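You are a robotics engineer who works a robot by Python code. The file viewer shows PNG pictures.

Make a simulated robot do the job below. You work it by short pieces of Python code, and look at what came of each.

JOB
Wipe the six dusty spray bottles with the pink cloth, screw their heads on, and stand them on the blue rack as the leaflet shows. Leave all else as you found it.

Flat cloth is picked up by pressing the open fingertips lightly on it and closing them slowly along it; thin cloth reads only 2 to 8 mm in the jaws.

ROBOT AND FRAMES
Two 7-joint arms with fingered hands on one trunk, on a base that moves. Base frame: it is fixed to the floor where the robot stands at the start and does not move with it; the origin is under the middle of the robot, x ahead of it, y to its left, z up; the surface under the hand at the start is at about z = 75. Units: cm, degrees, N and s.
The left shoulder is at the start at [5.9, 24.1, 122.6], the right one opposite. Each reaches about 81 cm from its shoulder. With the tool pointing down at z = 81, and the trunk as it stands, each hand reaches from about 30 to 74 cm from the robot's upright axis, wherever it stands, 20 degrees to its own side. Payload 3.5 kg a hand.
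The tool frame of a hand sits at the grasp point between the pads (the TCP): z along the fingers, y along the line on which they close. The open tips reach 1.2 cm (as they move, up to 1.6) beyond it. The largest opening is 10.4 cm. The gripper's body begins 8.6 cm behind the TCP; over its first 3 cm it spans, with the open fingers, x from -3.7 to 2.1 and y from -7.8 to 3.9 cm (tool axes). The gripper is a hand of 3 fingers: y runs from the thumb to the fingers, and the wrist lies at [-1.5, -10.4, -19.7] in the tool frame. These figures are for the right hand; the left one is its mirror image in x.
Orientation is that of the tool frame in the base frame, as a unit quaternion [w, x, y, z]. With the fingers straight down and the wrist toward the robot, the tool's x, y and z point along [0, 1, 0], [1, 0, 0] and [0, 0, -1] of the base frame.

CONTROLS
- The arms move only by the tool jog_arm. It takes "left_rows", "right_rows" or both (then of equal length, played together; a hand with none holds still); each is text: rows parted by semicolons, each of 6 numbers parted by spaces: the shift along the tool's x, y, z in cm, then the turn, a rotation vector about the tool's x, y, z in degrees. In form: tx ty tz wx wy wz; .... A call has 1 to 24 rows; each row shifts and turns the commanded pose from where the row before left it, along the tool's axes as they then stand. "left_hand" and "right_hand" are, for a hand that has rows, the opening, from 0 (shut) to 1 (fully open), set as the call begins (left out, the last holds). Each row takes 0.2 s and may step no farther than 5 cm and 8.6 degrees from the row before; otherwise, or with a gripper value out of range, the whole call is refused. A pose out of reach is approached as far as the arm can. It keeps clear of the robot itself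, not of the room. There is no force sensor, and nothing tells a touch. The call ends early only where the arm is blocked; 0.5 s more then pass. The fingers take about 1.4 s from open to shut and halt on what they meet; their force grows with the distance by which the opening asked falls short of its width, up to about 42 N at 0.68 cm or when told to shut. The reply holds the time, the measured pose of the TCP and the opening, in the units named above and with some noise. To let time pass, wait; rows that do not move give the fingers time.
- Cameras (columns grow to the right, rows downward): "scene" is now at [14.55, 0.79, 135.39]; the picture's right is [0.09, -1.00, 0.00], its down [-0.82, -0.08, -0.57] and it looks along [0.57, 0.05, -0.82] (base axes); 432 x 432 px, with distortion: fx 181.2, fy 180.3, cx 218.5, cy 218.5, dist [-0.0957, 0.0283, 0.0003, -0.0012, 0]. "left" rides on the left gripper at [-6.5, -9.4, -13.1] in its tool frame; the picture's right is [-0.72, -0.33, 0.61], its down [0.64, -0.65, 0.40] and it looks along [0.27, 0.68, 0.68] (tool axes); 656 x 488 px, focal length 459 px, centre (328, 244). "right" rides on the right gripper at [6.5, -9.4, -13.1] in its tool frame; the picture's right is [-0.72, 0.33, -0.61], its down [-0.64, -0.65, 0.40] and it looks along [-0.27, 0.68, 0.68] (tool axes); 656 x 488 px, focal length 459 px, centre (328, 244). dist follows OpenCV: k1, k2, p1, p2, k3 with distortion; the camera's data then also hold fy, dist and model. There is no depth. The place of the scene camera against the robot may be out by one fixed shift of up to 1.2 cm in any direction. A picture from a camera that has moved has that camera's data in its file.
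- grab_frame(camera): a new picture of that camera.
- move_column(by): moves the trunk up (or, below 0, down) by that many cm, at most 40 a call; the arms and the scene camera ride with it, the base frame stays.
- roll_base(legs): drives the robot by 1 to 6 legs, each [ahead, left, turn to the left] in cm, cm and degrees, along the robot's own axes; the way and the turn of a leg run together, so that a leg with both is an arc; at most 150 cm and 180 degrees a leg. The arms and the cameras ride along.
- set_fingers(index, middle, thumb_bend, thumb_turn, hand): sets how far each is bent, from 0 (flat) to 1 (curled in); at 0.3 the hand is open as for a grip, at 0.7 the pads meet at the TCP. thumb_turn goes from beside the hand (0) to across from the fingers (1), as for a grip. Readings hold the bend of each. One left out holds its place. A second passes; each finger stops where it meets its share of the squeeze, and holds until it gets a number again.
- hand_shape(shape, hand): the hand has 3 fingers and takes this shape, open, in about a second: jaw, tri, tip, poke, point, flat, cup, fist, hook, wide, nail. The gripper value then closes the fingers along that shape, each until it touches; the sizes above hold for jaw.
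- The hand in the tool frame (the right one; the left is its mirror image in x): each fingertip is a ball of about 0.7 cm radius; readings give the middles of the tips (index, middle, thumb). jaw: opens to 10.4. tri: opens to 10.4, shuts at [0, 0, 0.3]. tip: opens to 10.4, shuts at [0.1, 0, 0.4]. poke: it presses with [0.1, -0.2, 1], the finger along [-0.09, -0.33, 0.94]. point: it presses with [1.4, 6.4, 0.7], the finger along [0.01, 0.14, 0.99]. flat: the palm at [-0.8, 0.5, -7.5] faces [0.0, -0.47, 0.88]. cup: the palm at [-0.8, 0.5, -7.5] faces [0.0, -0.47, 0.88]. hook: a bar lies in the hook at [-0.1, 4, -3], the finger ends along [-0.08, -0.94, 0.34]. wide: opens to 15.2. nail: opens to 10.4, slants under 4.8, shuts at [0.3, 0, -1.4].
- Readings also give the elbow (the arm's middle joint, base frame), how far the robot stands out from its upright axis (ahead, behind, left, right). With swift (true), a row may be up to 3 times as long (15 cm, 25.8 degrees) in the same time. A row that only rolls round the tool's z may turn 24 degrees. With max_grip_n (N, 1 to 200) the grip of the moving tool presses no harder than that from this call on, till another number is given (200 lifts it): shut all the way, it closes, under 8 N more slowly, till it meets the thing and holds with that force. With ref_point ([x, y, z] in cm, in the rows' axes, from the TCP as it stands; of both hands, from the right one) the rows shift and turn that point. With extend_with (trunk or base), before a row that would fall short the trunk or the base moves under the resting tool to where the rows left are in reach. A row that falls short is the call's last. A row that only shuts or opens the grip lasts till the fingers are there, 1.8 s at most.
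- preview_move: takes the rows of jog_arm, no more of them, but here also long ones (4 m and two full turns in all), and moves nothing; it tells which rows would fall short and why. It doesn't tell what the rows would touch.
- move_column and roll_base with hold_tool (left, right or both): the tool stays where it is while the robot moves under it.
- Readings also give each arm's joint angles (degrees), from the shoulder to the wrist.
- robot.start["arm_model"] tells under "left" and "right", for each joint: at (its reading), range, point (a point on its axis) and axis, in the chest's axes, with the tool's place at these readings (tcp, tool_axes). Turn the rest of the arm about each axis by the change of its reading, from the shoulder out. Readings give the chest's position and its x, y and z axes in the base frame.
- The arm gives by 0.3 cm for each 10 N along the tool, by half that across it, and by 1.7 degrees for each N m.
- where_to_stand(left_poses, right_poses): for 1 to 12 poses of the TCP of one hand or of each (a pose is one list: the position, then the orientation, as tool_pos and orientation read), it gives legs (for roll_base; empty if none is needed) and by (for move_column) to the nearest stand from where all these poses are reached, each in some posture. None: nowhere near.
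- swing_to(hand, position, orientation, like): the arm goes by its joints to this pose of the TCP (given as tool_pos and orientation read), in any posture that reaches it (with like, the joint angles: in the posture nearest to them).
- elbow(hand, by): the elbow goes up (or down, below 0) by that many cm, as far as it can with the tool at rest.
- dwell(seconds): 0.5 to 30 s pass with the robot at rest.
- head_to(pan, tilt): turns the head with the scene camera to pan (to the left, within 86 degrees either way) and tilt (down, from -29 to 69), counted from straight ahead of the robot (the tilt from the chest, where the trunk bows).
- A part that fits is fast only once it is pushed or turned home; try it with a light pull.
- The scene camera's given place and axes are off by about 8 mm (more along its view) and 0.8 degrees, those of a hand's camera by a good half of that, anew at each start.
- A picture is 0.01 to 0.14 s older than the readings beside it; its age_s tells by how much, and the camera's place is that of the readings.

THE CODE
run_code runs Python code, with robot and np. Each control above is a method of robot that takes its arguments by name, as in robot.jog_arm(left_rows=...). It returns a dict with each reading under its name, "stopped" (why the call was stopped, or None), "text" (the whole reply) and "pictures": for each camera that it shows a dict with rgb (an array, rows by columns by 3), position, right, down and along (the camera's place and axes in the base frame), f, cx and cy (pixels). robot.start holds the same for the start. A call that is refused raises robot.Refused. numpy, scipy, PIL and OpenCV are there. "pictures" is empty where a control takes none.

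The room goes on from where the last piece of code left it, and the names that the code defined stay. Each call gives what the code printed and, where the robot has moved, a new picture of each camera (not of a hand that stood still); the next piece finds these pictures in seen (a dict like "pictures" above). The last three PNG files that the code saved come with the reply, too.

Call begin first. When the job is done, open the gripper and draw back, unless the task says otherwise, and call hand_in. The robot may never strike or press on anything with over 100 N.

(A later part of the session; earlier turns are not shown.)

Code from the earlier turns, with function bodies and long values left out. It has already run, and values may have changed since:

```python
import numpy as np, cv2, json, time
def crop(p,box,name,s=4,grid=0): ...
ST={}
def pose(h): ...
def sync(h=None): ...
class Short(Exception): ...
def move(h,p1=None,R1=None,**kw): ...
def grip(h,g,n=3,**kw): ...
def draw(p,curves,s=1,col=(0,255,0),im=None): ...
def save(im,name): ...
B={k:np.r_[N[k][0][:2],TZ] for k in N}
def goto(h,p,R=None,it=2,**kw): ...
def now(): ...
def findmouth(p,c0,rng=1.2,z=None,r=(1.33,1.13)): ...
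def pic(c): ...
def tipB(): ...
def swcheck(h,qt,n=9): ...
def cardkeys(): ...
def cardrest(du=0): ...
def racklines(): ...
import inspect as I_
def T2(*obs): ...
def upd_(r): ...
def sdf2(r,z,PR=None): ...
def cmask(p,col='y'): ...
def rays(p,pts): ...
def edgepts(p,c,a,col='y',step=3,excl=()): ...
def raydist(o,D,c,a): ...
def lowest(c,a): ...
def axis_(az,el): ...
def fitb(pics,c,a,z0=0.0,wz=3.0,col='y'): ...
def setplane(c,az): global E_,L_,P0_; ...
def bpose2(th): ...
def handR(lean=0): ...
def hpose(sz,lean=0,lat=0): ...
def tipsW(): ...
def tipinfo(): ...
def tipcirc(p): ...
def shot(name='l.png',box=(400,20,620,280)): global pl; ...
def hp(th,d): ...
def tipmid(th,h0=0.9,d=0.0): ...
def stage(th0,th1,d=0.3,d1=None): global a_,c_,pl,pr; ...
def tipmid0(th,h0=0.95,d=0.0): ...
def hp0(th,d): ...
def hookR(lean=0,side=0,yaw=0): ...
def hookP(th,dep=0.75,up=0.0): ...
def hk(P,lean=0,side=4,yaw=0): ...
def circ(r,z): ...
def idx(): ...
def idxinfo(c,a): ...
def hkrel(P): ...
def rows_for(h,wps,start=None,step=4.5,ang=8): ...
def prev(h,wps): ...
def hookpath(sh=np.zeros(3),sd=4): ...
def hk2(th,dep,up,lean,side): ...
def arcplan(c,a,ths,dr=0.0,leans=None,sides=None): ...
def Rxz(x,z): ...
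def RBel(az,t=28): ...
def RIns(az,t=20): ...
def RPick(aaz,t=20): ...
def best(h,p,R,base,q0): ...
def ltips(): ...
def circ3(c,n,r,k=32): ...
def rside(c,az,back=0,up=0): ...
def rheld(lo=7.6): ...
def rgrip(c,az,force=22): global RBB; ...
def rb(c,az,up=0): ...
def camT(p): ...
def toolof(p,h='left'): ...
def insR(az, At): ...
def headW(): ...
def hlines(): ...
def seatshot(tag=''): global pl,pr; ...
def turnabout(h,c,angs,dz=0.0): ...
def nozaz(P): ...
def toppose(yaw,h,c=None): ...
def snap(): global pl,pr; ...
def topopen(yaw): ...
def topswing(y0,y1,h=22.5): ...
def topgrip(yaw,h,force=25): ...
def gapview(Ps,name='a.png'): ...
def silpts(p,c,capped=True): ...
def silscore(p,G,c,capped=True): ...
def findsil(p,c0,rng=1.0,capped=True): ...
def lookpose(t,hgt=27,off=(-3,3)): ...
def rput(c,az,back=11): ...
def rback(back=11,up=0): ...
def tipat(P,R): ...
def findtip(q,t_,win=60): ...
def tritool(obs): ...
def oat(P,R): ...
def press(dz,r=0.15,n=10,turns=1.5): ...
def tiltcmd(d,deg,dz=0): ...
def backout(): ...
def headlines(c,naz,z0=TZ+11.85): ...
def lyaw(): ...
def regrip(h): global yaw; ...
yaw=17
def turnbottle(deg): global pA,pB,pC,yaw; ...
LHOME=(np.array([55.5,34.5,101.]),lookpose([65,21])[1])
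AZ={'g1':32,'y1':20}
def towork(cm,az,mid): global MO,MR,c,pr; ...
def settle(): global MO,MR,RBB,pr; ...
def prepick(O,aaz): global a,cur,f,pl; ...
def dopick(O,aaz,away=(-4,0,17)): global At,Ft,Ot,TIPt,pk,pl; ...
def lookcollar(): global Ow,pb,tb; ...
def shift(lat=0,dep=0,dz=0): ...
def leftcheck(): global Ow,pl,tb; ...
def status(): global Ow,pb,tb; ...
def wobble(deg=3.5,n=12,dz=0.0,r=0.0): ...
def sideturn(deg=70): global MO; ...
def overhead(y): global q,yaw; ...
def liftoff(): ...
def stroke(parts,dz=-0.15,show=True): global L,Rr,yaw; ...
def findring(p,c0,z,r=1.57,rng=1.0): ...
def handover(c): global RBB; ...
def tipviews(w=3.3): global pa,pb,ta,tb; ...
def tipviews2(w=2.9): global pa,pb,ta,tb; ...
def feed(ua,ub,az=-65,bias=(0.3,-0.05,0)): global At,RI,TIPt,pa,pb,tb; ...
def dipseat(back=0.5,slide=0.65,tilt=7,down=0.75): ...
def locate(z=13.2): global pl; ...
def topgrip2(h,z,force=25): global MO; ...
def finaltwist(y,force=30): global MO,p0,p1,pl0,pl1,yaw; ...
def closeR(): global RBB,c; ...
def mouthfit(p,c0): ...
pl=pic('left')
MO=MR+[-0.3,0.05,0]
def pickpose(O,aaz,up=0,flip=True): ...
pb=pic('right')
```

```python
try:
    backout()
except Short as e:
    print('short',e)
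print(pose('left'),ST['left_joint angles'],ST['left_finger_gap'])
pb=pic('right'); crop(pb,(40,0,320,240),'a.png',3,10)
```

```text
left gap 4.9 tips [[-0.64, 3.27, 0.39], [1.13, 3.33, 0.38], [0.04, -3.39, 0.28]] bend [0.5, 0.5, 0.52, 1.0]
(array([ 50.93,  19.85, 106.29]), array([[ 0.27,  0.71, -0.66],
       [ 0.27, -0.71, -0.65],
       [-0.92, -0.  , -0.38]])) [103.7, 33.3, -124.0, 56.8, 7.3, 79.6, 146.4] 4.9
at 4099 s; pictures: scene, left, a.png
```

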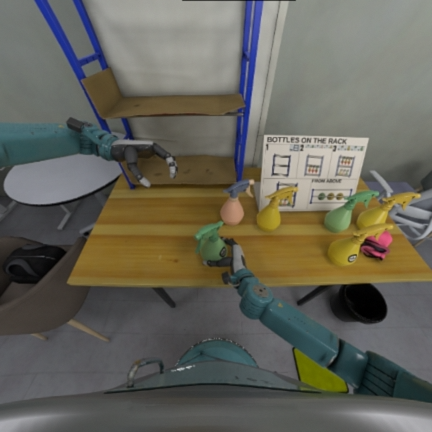

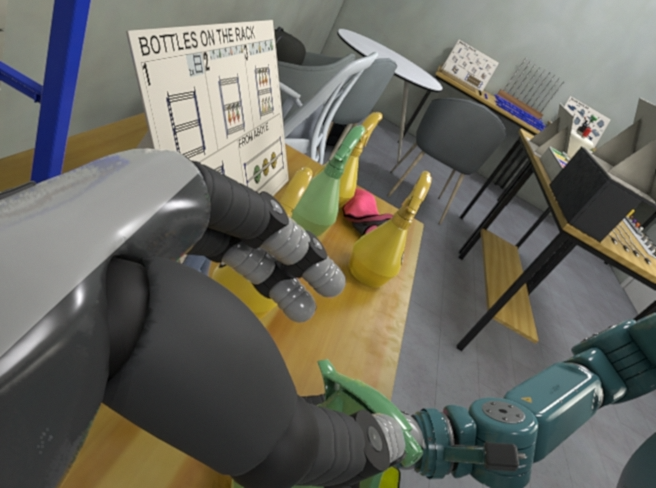

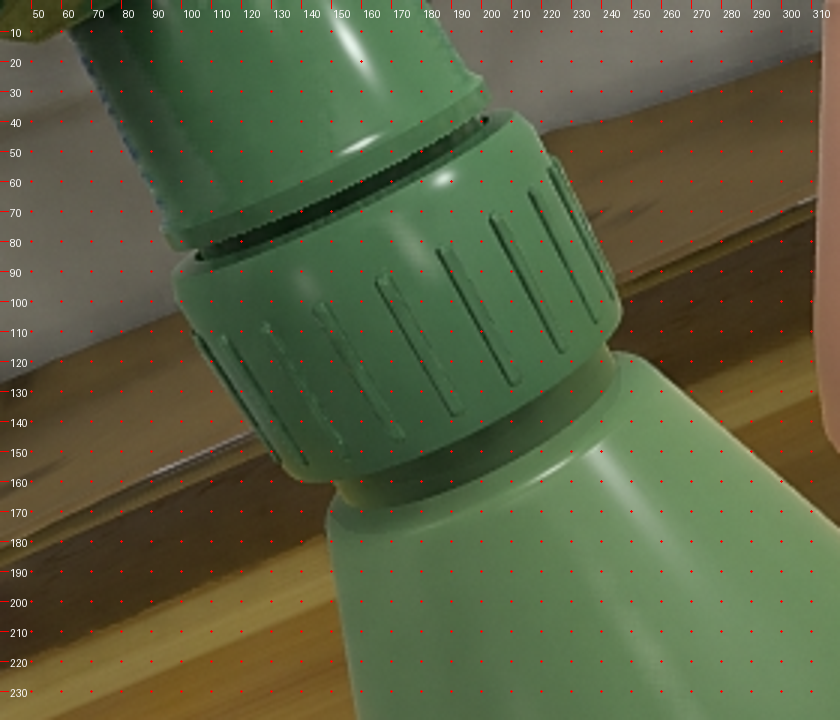

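```python
print(MO, findmouth if 0 else '')
MO=np.array([47.85,7.1,88.0])
overhead(45)
print(pose('left'),ST['left_joint angles'])
```

```text
[48.1   7.11 88.  ] 
0.0 [ 51.  14. 106.] | 0.12 [ 56.   6. 110.] | 0.25 [ 61.  -1. 113.] | 0.38 [ 64.  -5. 114.] | 0.5 [ 65.  -7. 114.] | 0.62 [ 63.  -8. 111.] | 0.75 [ 59.  -7. 108.] | 0.88 [ 53.  -4. 105.] | 1.0 [ 46.   1. 105.] | 
left swung to [ 48.01   7.01 105.06] (array([ 0.02,  0.05, -0.04]), np.float64(0.028225297635018826)) [121.6, 2.9, -105.9, 100.5, 83.9, -96.5, 131.2]
(array([48.04,  6.98, 97.71]), array([[-0.71,  0.71,  0.  ],
       [ 0.71,  0.71, -0.  ],
       [-0.  ,  0.  , -1.  ]])) [113.5, 0.8, -111.7, 100.7, 76.3, -92.8, 136.7]
at 4104 s; pictures: scene, left
```

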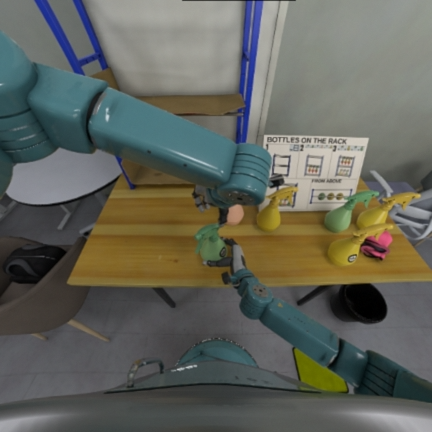

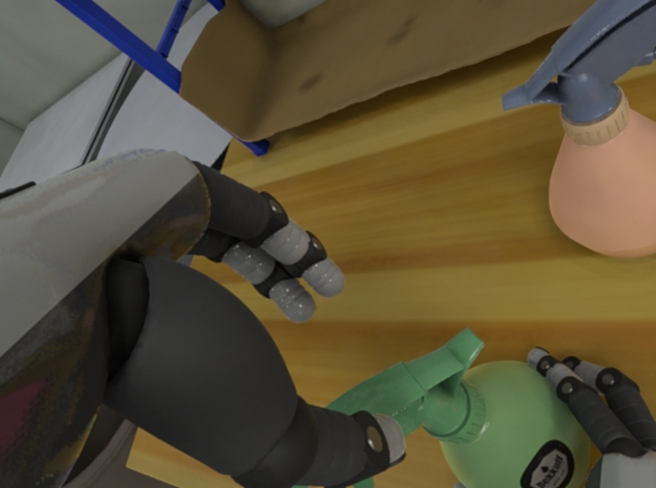

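```python
sync('left'); move('left',*toppose(yaw,16.1),step=2.2,quiet=True); goto('left',*toppose(yaw,13.1),it=1,step=1.2)
m,s=locate(13.45)
pb=pic('right'); save(np.hstack([pl['rgb'],pb['rgb']]),'a.png')
```

```text
left goto [48.05  7.05 88.34] err [0.06 0.09 0.14] 0.4 q [98.9, -0.7, -115.4, 95.9, 63.3, -92.4, 139.4]
collar [47.68  7.   88.55] 17.0 [ 0.23 -0.29 -0.21]
at 4109 s; pictures: scene, left, a.png
```

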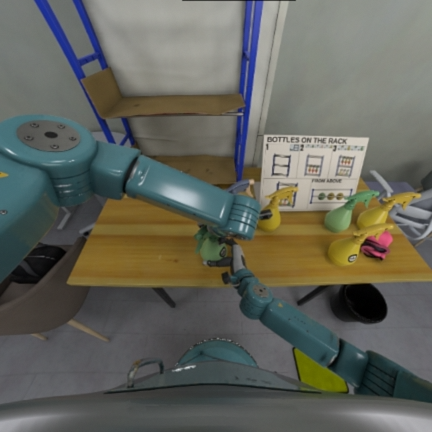

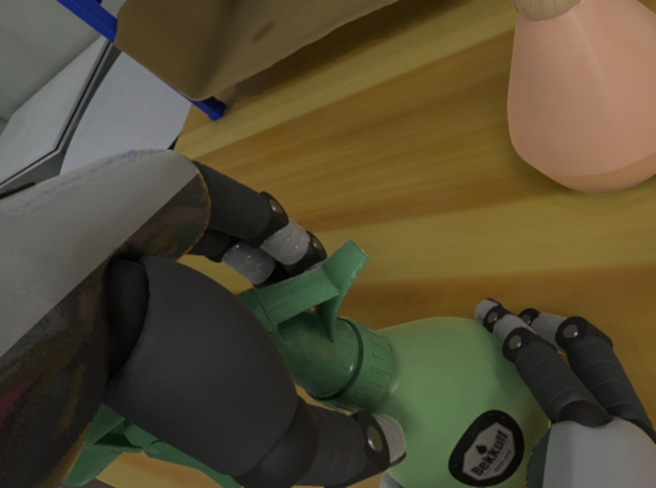

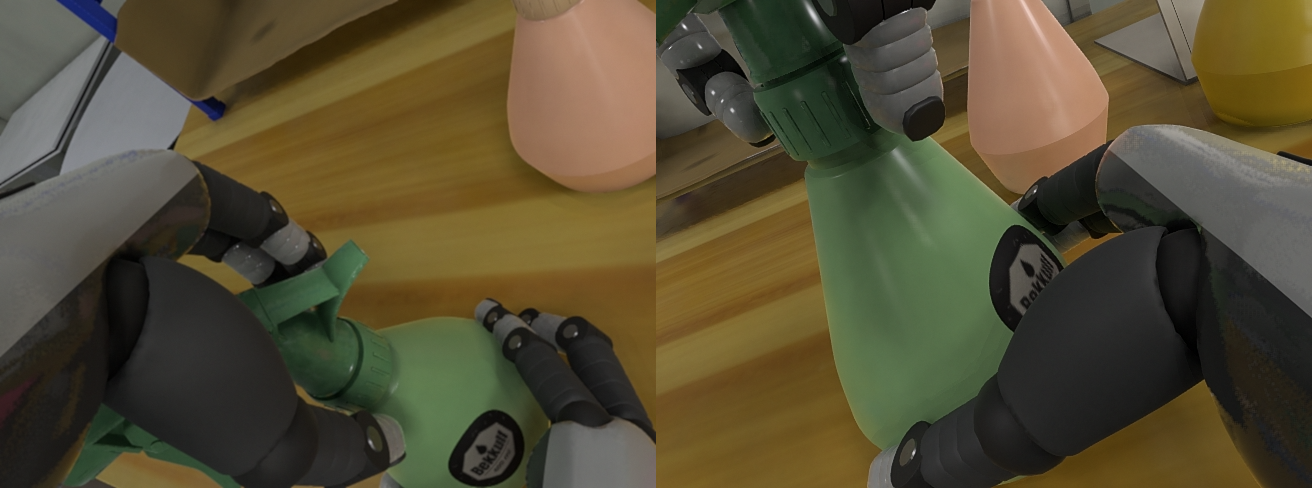

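```python
MO=np.array([47.8,7.05,88.0]); sync('left'); move('left',*toppose(yaw,13.1),step=0.5,quiet=True)
grip('left',0.0,n=5,max_grip_n=25)
T=np.array(ST['left_fingertips'])
if abs(T[0,1]-T[1,1])<0.6:
    stroke([50,50,50,50])
```

```text
left gap 2.42 tips [[-0.58, 1.67, 0.39], [1.06, 1.66, 0.38], [-0.07, -2.35, 0.29]] bend [0.62, 0.63, 0.58, 1.0]
[47.77  6.93 88.03] -5.1 2.39 8.86 [99.5, 15.5, -118.0, 111.7, 40.4, -66.6, 103.2]
[47.61  6.94 87.96] -54.9 2.14 8.86 [111.1, 17.7, -134.2, 104.5, 54.6, -16.1, 53.3]
[47.66  7.08 87.9 ] -104.6 2.36 8.91 [76.3, 21.5, -82.4, 79.8, 103.6, -66.0, -62.4]
[47.54  7.15 87.88] -154.9 2.38 8.91 [80.4, 0.7, -84.5, 48.0, 108.0, -98.5, -114.5]
at 4121 s; pictures: scene, left, a.png
```

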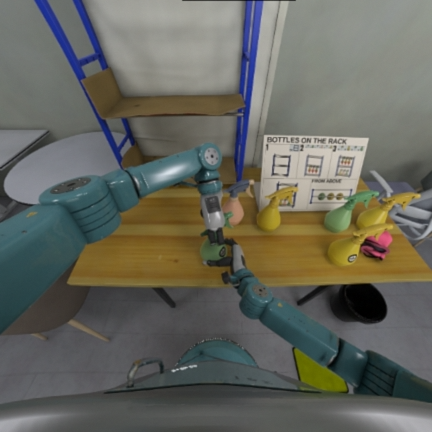

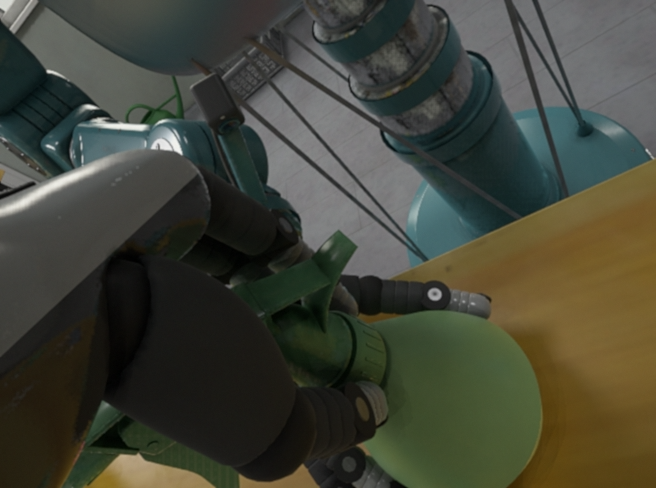

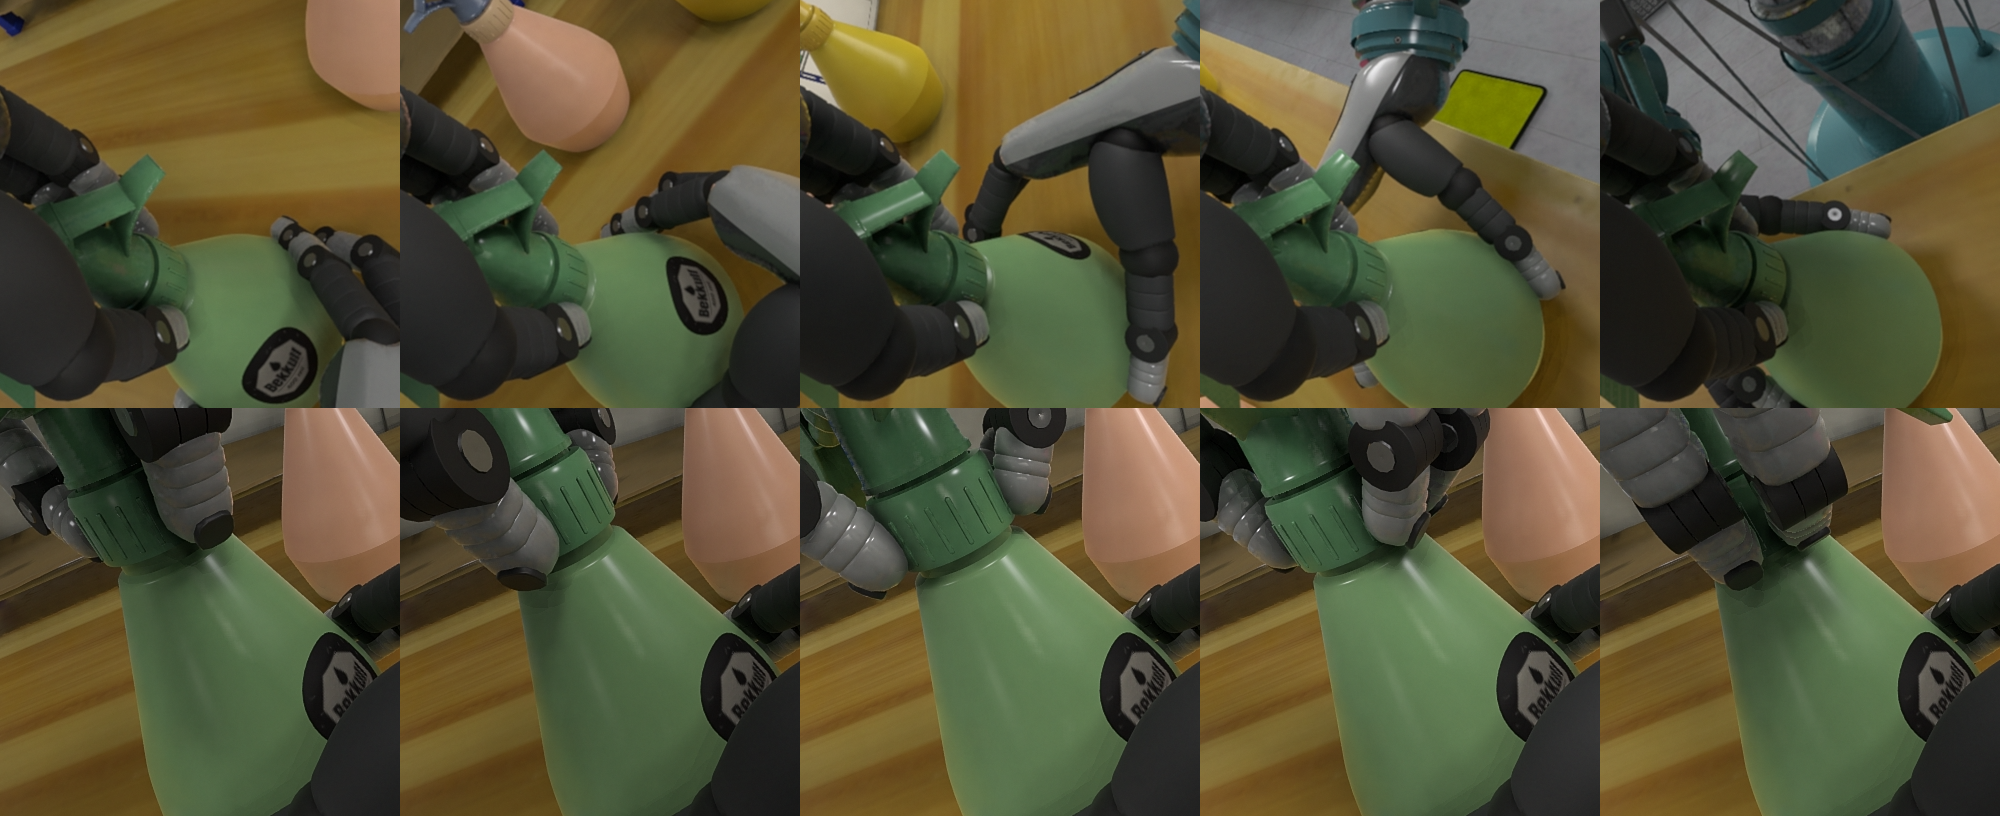

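```python
liftoff(); overhead(25)
sync('left'); move('left',*toppose(yaw,16.05),step=2.2,quiet=True); goto('left',*toppose(yaw,13.05),it=1,step=1.2)
m,s=locate(13.3)
pb=pic('right'); save(np.hstack([pl['rgb'],pb['rgb']]),'a.png')
```

```text
left gap 5.14 tips [[-0.63, 3.33, 0.41], [1.14, 3.42, 0.4], [-0.02, -3.35, 0.29]] bend [0.5, 0.5, 0.5, 1.0]
0.0 [ 46.   1. 106.] | 0.12 [ 46.   3. 106.] | 0.25 [ 45.   4. 107.] | 0.38 [ 44.   5. 107.] | 0.5 [ 44.   4. 106.] | 0.62 [ 44.   4. 106.] | 0.75 [ 44.   3. 105.] | 0.88 [ 45.   2. 105.] | 1.0 [ 46.   1. 105.] | 
left swung to [ 47.86   6.79 105.03] (array([-0.02, -0.08, -0.07]), np.float64(0.3737966755712865)) [116.8, 10.6, -100.7, 109.0, 72.7, -92.8, 115.5]
left goto [47.97  6.78 88.28] err [ 0.09 -0.09  0.13] 0.3 q [99.1, 5.5, -116.0, 104.3, 52.8, -84.4, 126.3]
collar [47.5   6.95 88.4 ] 14.8 [ 0.36 -0.36 -0.12]
at 4135 s; pictures: scene, left, a.png
```

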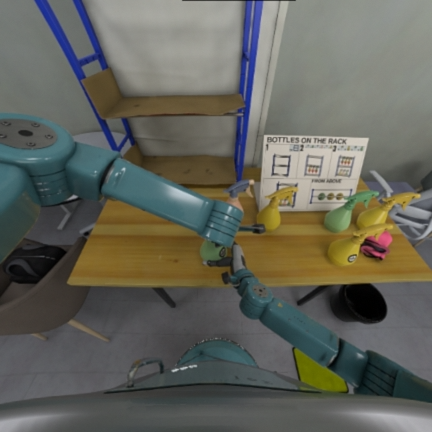

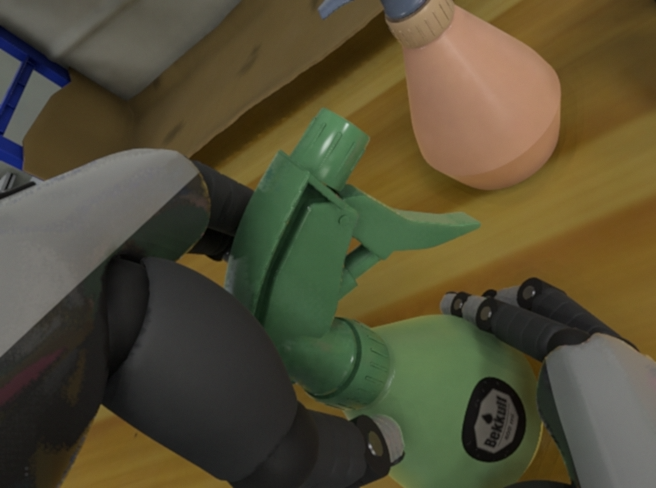

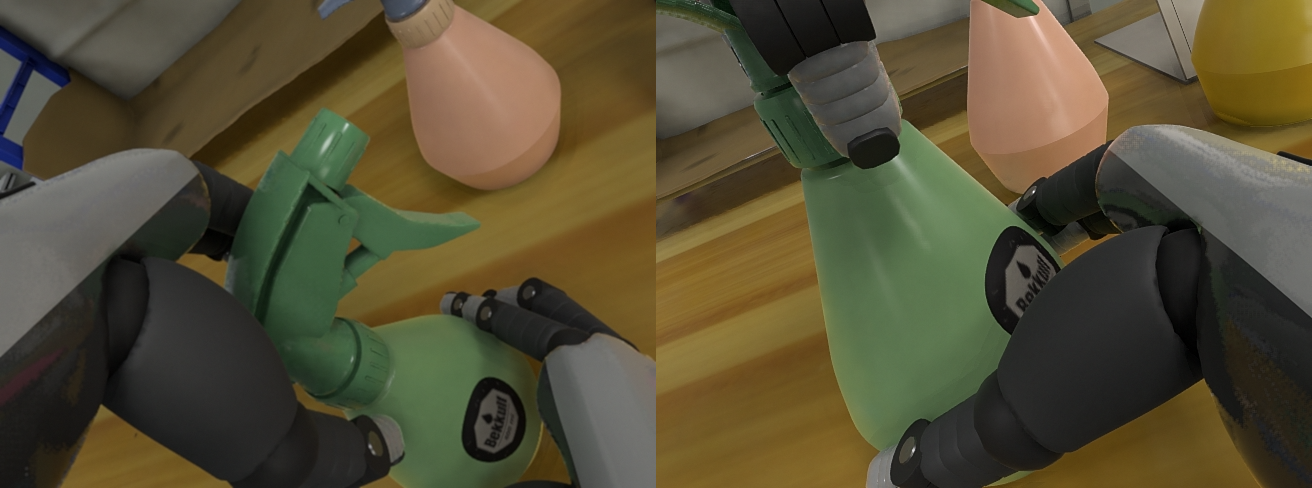

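```python
MO=np.array([47.65,7.03,88.0]); sync('left'); move('left',*toppose(yaw,13.05),step=0.5,quiet=True)
grip('left',0.0,n=5,max_grip_n=25)
T=np.array(ST['left_fingertips'])
if abs(T[0,1]-T[1,1])<0.6:
    stroke([30,50,50,50],dz=-0.12)
```

```text
left gap 2.39 tips [[-0.53, 1.78, 0.41], [1.26, 1.72, 0.38], [0.03, -2.18, 0.28]] bend [0.61, 0.63, 0.59, 1.0]
[47.54  6.85 87.99] -5.1 2.29 8.95 [100.2, 15.2, -118.8, 112.2, 40.4, -66.6, 104.2]
[47.49  6.95 87.93] -54.7 2.14 8.9 [111.4, 18.0, -133.4, 105.5, 55.5, -17.6, 52.7]
[47.53  6.97 87.96] -104.8 2.17 9.01 [75.8, 21.5, -81.8, 80.5, 102.6, -66.4, -61.8]
[47.58  7.21 87.9 ] -154.8 2.09 8.95 [80.2, 0.8, -84.2, 48.6, 107.1, -98.5, -113.6]
at 4146 s; pictures: scene, left, a.png
```

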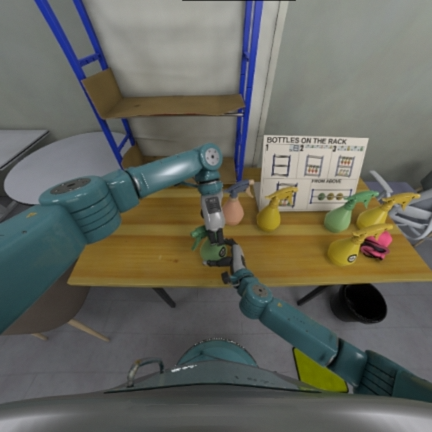

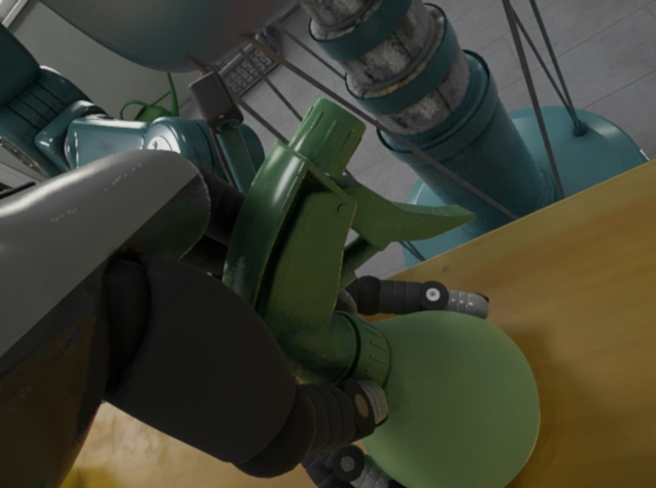

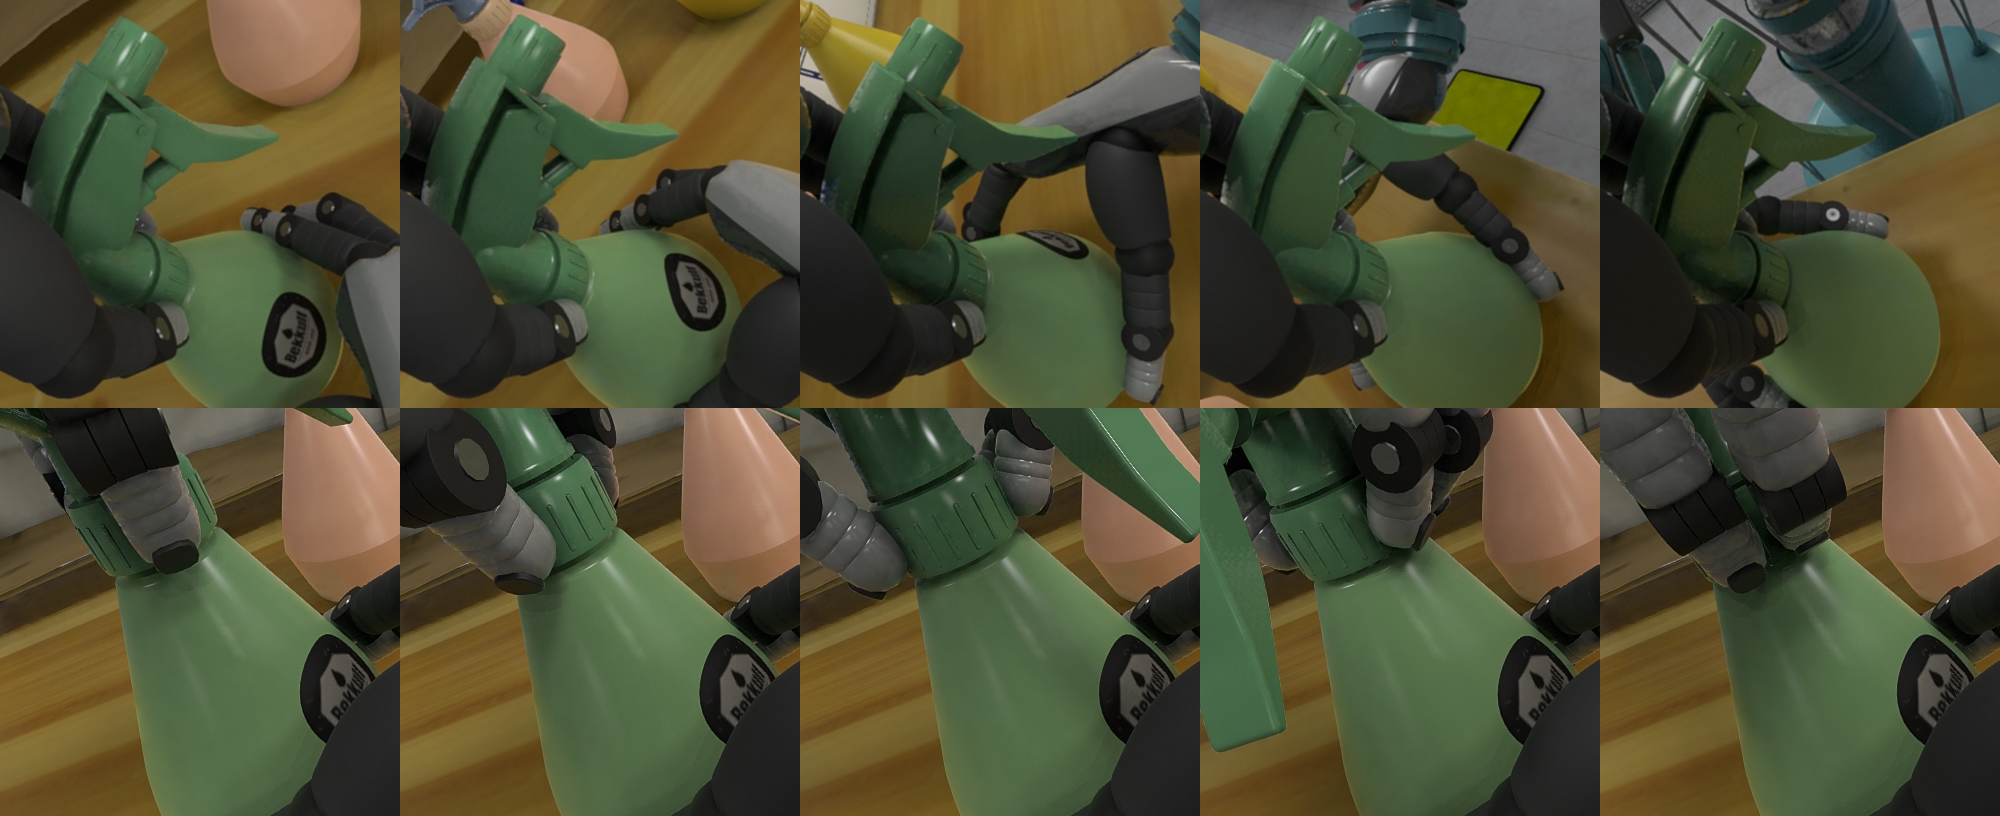

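```python
liftoff(); overhead(20); topgrip2(12.95,13.25)
T=np.array(ST['left_fingertips'])
if abs(T[0,1]-T[1,1])<0.6:
    stroke([30,40,15,20],dz=-0.05)
```

```text
left gap 5.14 tips [[-0.57, 3.31, 0.42], [1.16, 3.31, 0.4], [-0.03, -3.39, 0.32]] bend [0.5, 0.5, 0.5, 1.0]
0.0 [ 46.   1. 106.] | 0.12 [ 45.   3. 106.] | 0.25 [ 45.   4. 106.] | 0.38 [ 44.   5. 106.] | 0.5 [ 44.   5. 106.] | 0.62 [ 44.   4. 105.] | 0.75 [ 44.   4. 105.] | 0.88 [ 45.   2. 105.] | 1.0 [ 46.   1. 105.] | 
left swung to [ 47.87   6.92 105.13] (array([0.15, 0.08, 0.03]), np.float64(0.23868782178748651)) [114.2, 12.5, -98.8, 111.0, 69.2, -92.4, 111.0]
left goto [47.81  6.82 88.07] err [ 0.09 -0.02  0.02] 0.2 q [97.5, 7.6, -115.0, 106.1, 49.0, -83.5, 121.8]
collar [47.52  6.8  88.35] 16.1 [ 0.08 -0.28 -0.28]
left gap 2.25 tips [[-0.58, 1.72, 0.45], [1.07, 1.87, 0.39], [0.01, -1.99, 0.17]] bend [0.62, 0.61, 0.59, 1.0]
[47.58  6.59 87.96] -9.5 2.14 8.9 [99.0, 16.8, -117.4, 112.6, 39.1, -64.6, 99.2]
[47.44  6.55 88.02] -49.9 2.12 9.05 [108.7, 19.5, -129.9, 107.1, 49.1, -23.9, 60.6]
[47.48  6.78 88.03] -64.6 2.07 9.05 [118.0, 9.4, -145.5, 101.5, 64.9, -0.3, 44.2]
[47.28  6.83 87.95] -84.5 2.03 8.96 [95.4, 24.3, -112.7, 91.8, 112.4, -34.6, -40.0]
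at 4170 s; pictures: scene, left, a.png
```

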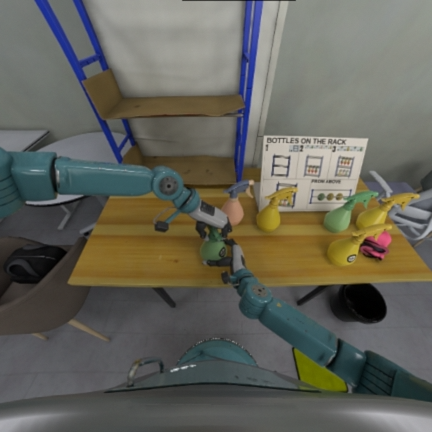

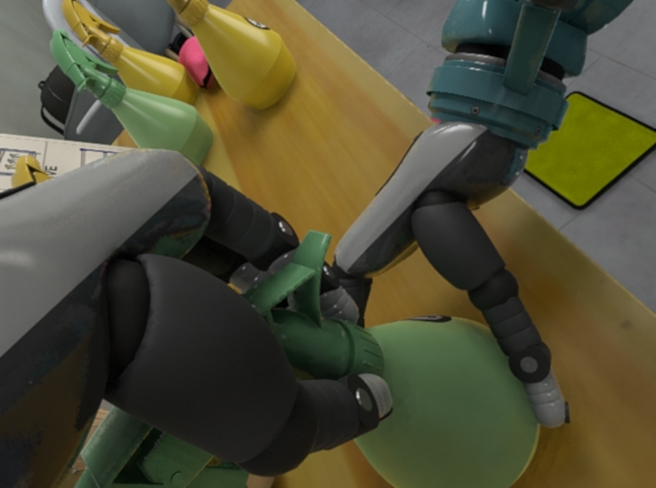

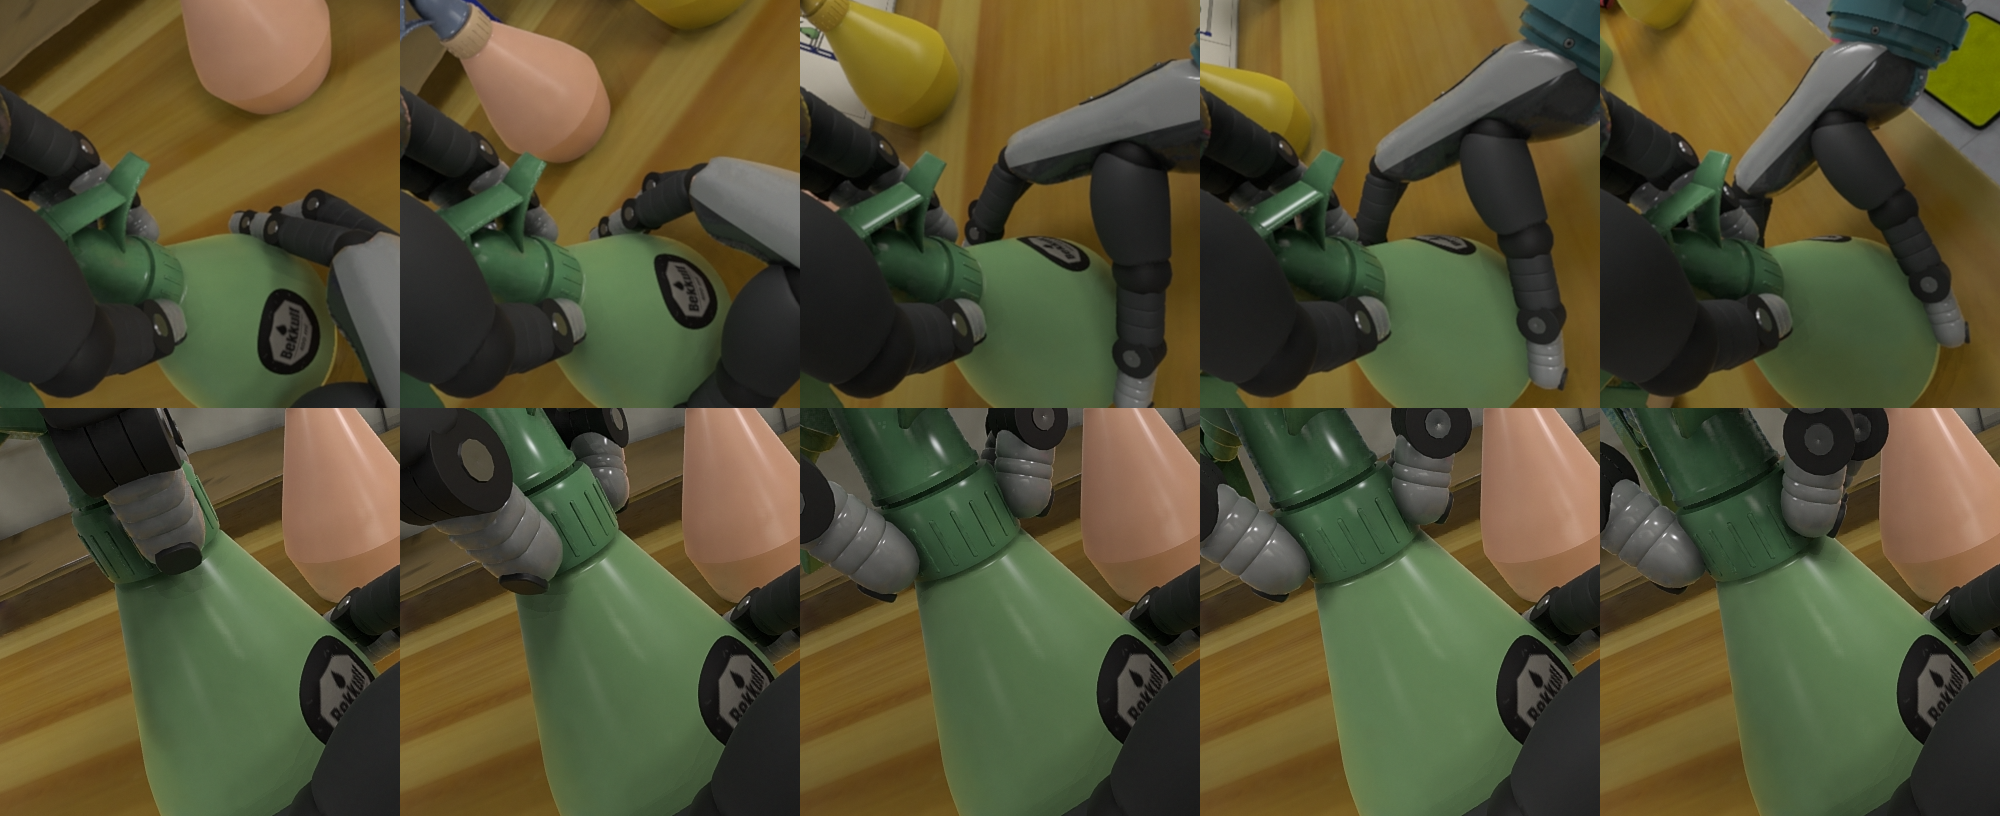

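```python
finaltwist(-60)
```

```text
left gap 5.09 tips [[-0.57, 3.27, 0.37], [1.06, 3.33, 0.4], [0.02, -3.42, 0.39]] bend [0.5, 0.5, 0.5, 1.0]
collar [47.45  7.07 88.3 ] 17.0 [ 0.22 -0.36 -0.09]
left goto [47.33  7.11 88.06] err [0.05 0.14 0.01] 0.5 q [104.0, 24.1, -123.9, 104.1, 70.2, -22.4, 26.0]
left gap 2.28 tips [[-0.62, 1.91, 0.43], [1.09, 2.02, 0.43], [0.02, -2.01, 0.29]] bend [0.61, 0.6, 0.61, 1.0]
[47.38  7.14 88.06] -83.81320653574909 2.15 9.14
left gap 5.18 tips [[-0.59, 3.28, 0.35], [1.21, 3.46, 0.39], [0.01, -3.39, 0.22]] bend [0.5, 0.5, 0.5, 1.0]
at 4184 s; pictures: scene, left, a.png
```

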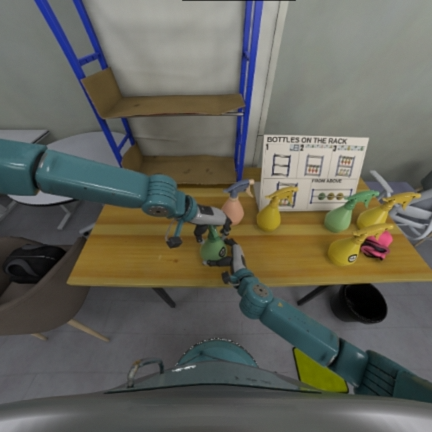

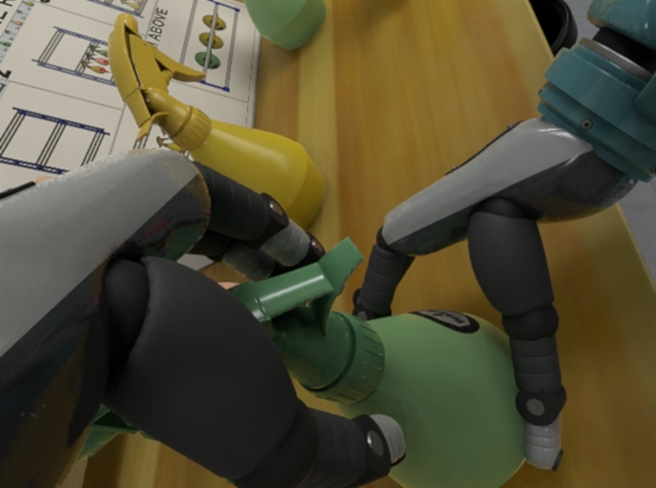

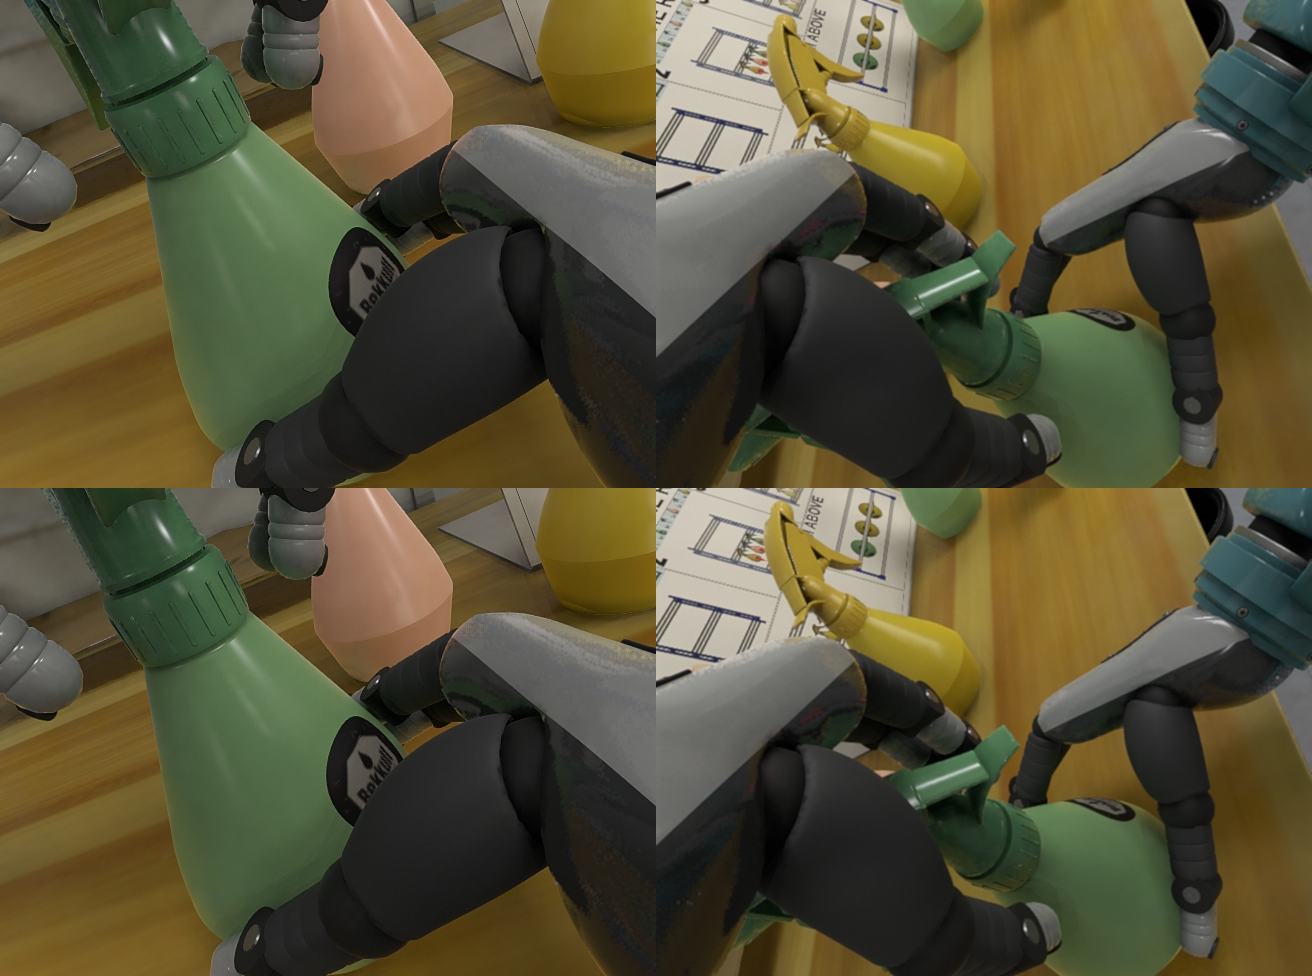

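```python
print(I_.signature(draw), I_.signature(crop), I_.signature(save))
print(B,AZ)
cc=turnbottle(76); print(cc)
```

```text
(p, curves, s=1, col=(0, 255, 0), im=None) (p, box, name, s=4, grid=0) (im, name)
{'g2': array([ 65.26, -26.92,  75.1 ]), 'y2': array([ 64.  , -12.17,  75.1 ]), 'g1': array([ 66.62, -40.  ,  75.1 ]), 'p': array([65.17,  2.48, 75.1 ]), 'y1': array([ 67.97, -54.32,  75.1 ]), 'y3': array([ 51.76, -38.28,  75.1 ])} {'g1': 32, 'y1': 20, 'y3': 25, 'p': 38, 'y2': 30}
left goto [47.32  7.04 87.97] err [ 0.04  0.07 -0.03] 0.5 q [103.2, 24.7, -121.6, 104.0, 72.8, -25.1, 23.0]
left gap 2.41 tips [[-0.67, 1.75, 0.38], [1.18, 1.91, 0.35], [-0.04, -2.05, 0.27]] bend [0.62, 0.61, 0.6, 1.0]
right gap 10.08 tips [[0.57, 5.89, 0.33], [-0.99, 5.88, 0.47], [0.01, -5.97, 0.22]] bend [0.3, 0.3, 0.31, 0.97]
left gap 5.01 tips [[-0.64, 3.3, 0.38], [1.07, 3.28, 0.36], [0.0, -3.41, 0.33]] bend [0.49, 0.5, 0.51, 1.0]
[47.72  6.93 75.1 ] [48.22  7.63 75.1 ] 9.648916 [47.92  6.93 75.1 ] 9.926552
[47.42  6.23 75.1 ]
at 4200 s; pictures: scene, right, left, a.png
```

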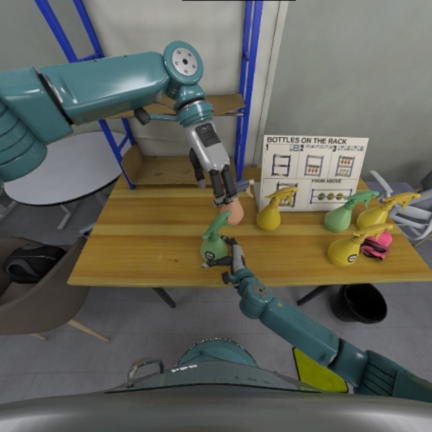

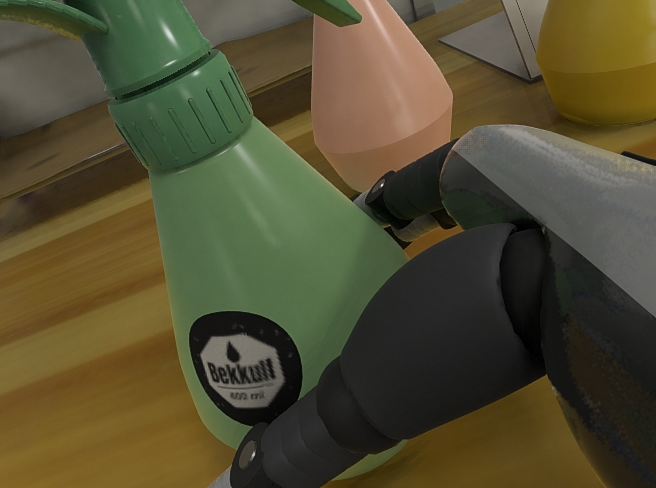

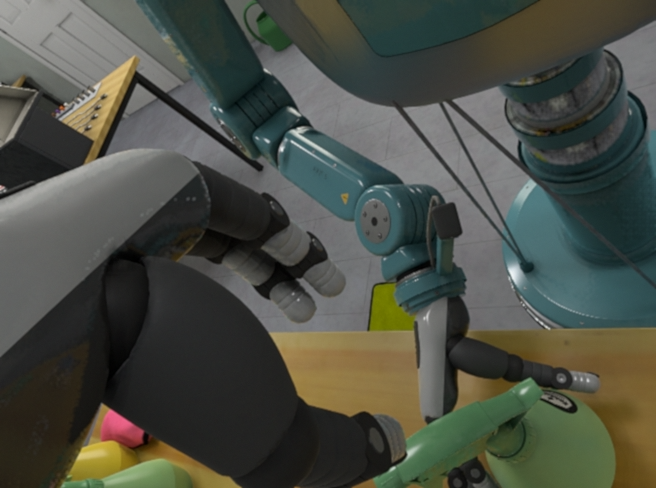

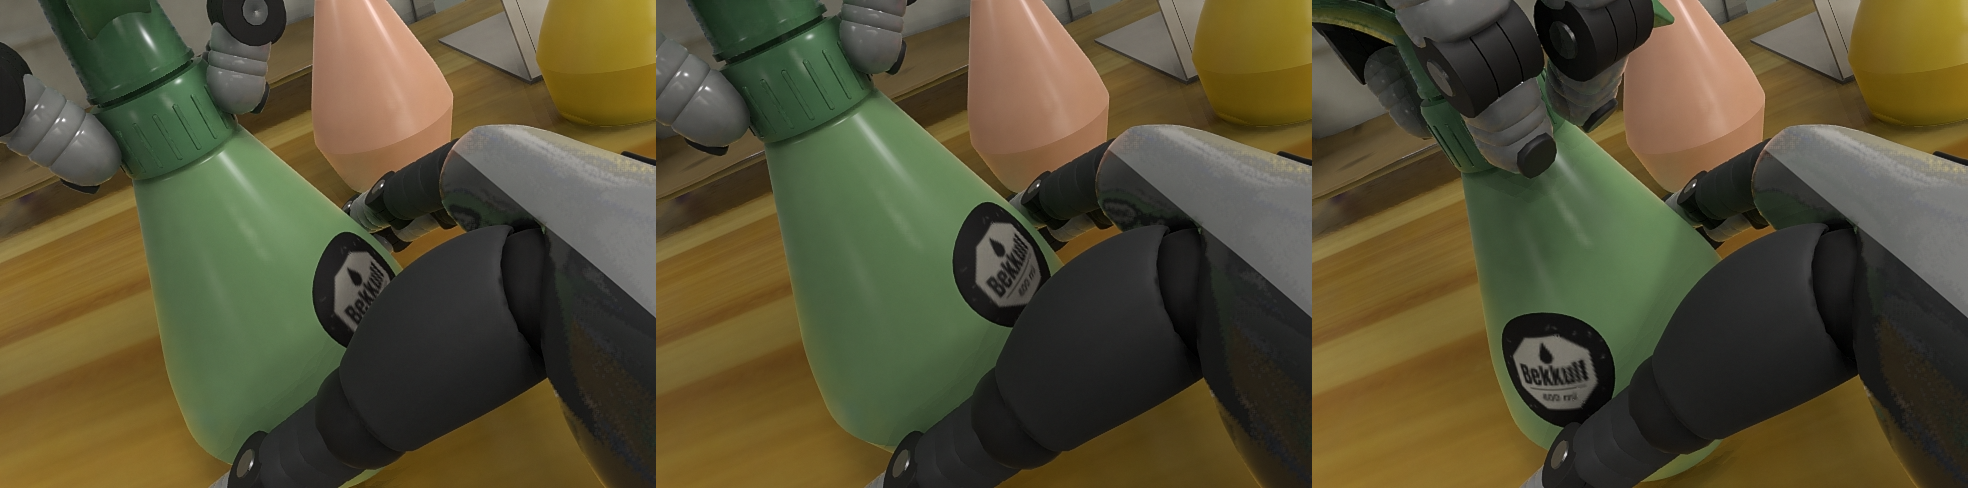

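```python
closeR()
print(ST['left_joint angles'])
swcheck('left',np.array([88,39,-67,67,80,-92,24]))
print(LHOME)
print({k:v for k,v in ST.items() if k not in ('text','pictures')})
```

```text
right gap 9.07 tips [[0.57, 5.02, 0.5], [-1.22, 4.72, 0.39], [0.14, -4.87, 0.43]] bend [0.36, 0.39, 0.33, 0.98]
(array([-3.34, -0.01,  1.63]), array([ 0.89,  0.  , -0.46]))
[105.5, 11.9, -93.3, 67.1, 135.2, -90.4, -87.6]
0.0 [ 46.   1. 106.] | 0.12 [ 47.   4. 106.] | 0.25 [ 49.   7. 105.] | 0.38 [ 51.  10. 104.] | 0.5 [ 52.  13. 104.] | 0.62 [ 53.  17. 103.] | 0.75 [ 55.  20. 102.] | 0.88 [ 56.  23. 102.] | 1.0 [ 57.  27. 101.] | 
(array([ 55.5,  34.5, 101. ]), array([[-0.08,  0.88, -0.47],
       [ 0.99,  0.01, -0.15],
       [-0.13, -0.48, -0.87]]))
{'stopped': None, 'time': 4201.6, 'left_tool_pos': [47.13, 7.1, 106.1], 'left_orientation': [0.001, 0.92, -0.393, -0.001], 'left_finger_gap': 5.0, 'left_shape': 'jaw', 'left_bend': [0.49, 0.5, 0.51, 1.0], 'left_fingertips': [[-0.64, 3.3, 0.38], [1.07, 3.28, 0.36], [0.0, -3.41, 0.33]], 'left_joint angles': [105.5, 11.9, -93.3, 67.1, 135.2, -90.4, -87.6], 'left_elbow': [34.94, 31.89, 124.49], 'right_tool_pos': [47.74, 7.04, 78.82], 'right_orientation': [-0.29, 0.708, 0.48, 0.43], 'right_finger_gap': 9.07, 'right_shape': 'jaw', 'right_bend': [0.36, 0.39, 0.33, 0.98], 'right_fingertips': [[0.57, 5.02, 0.5], [-1.22, 4.72, 0.39], [0.14, -4.87, 0.43]], 'right_joint angles': [11.8, 18.3, -53.4, 97.9, -43.4, -36.1, 137.9], 'right_elbow': [17.04, -29.85, 91.27], 'trunk travel left (down, up)': [-30.1, 45.3], 'robot x, y, heading': [2.26, 0.19, 7.2], 'stands out': [60.7, 24.0, 34.1, 38.4], 'chest position': [7.04, 0.67, 120.71], 'chest axes': [[0.9841, 0.1247, -0.1264], [-0.1257, 0.9921, 0.0], [0.1254, 0.0159, 0.992]], 'head pan, tilt': [0.0, 52.0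], "right joints allow a turn about the tool's z of": [130.0, -20.0], 'taken': '', "left joints allow a turn about the tool's z of": [80.0, -270.0], 'right hand out of reach, approached as far as the arm can': 'row 1 (row 1: joint 4 at its end (1 is at the shoulder); short by 2.5 cm and 0.0 degrees)', 'last': "time: 4201.6\nleft_tool_pos: [47.13, 7.1, 106.1]\nleft_orientation: [0.001, 0.92, -0.393, -0.001]\nleft_finger_gap: 5.0\nleft_shape: jaw\nleft_bend: [0.49, 0.5, 0.51, 1.0]\nleft_fingertips: [[-0.64, 3.3, 0.38], [1.07, 3.28, 0.36], [0.0, -3.41, 0.33]]\nleft_joint angles: [105.5, 11.9, -93.3, 67.1, 135.2, -90.4, -87.6]\nleft_elbow: [34.94, 31.89, 124.49]\nright_tool_pos: [47.74, 7.04, 78.82]\nright_orientation: [-0.29, 0.708, 0.48, 0.43]\nright_finger_gap: 9.07\nright_shape: jaw\nright_bend: [0.36, 0.39, 0.33, 0.98]\nright_fingertips: [[0.57, 5.02, 0.5], [-1.22, 4.72, 0.39], [0.14, -4.87, 0.43]]\nright_joint angles: [11.8, 18.3, -53.4, 97.9, -43.4, -36.1, 137.9]\nright_elbow: [17.04, -29.85, 91.27]\nright joints allow a turn about the tool's z of: [130.0, -20.0]\ntrunk travel left (down, up): [-30.1, 45.3]\nrobot x, y, heading: [2.26, 0.19, 7.2]\nstands out: [60.7, 24.0, 34.1, 38.4]\nchest position: [7.04, 0.67, 120.71]\nchest axes: [[0.9841, 0.1247, -0.1264], [-0.1257, 0.9921, 0.0], [0.1254, 0.0159, 0.992]]\nhead pan, tilt: [0.0, 52.0]", 'the right hand was carried 1.7 cm aside': '', 'left hand out of reach, approached as far as the arm can': 'row 1'}
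at 4202 s; pictures: scene, right
```

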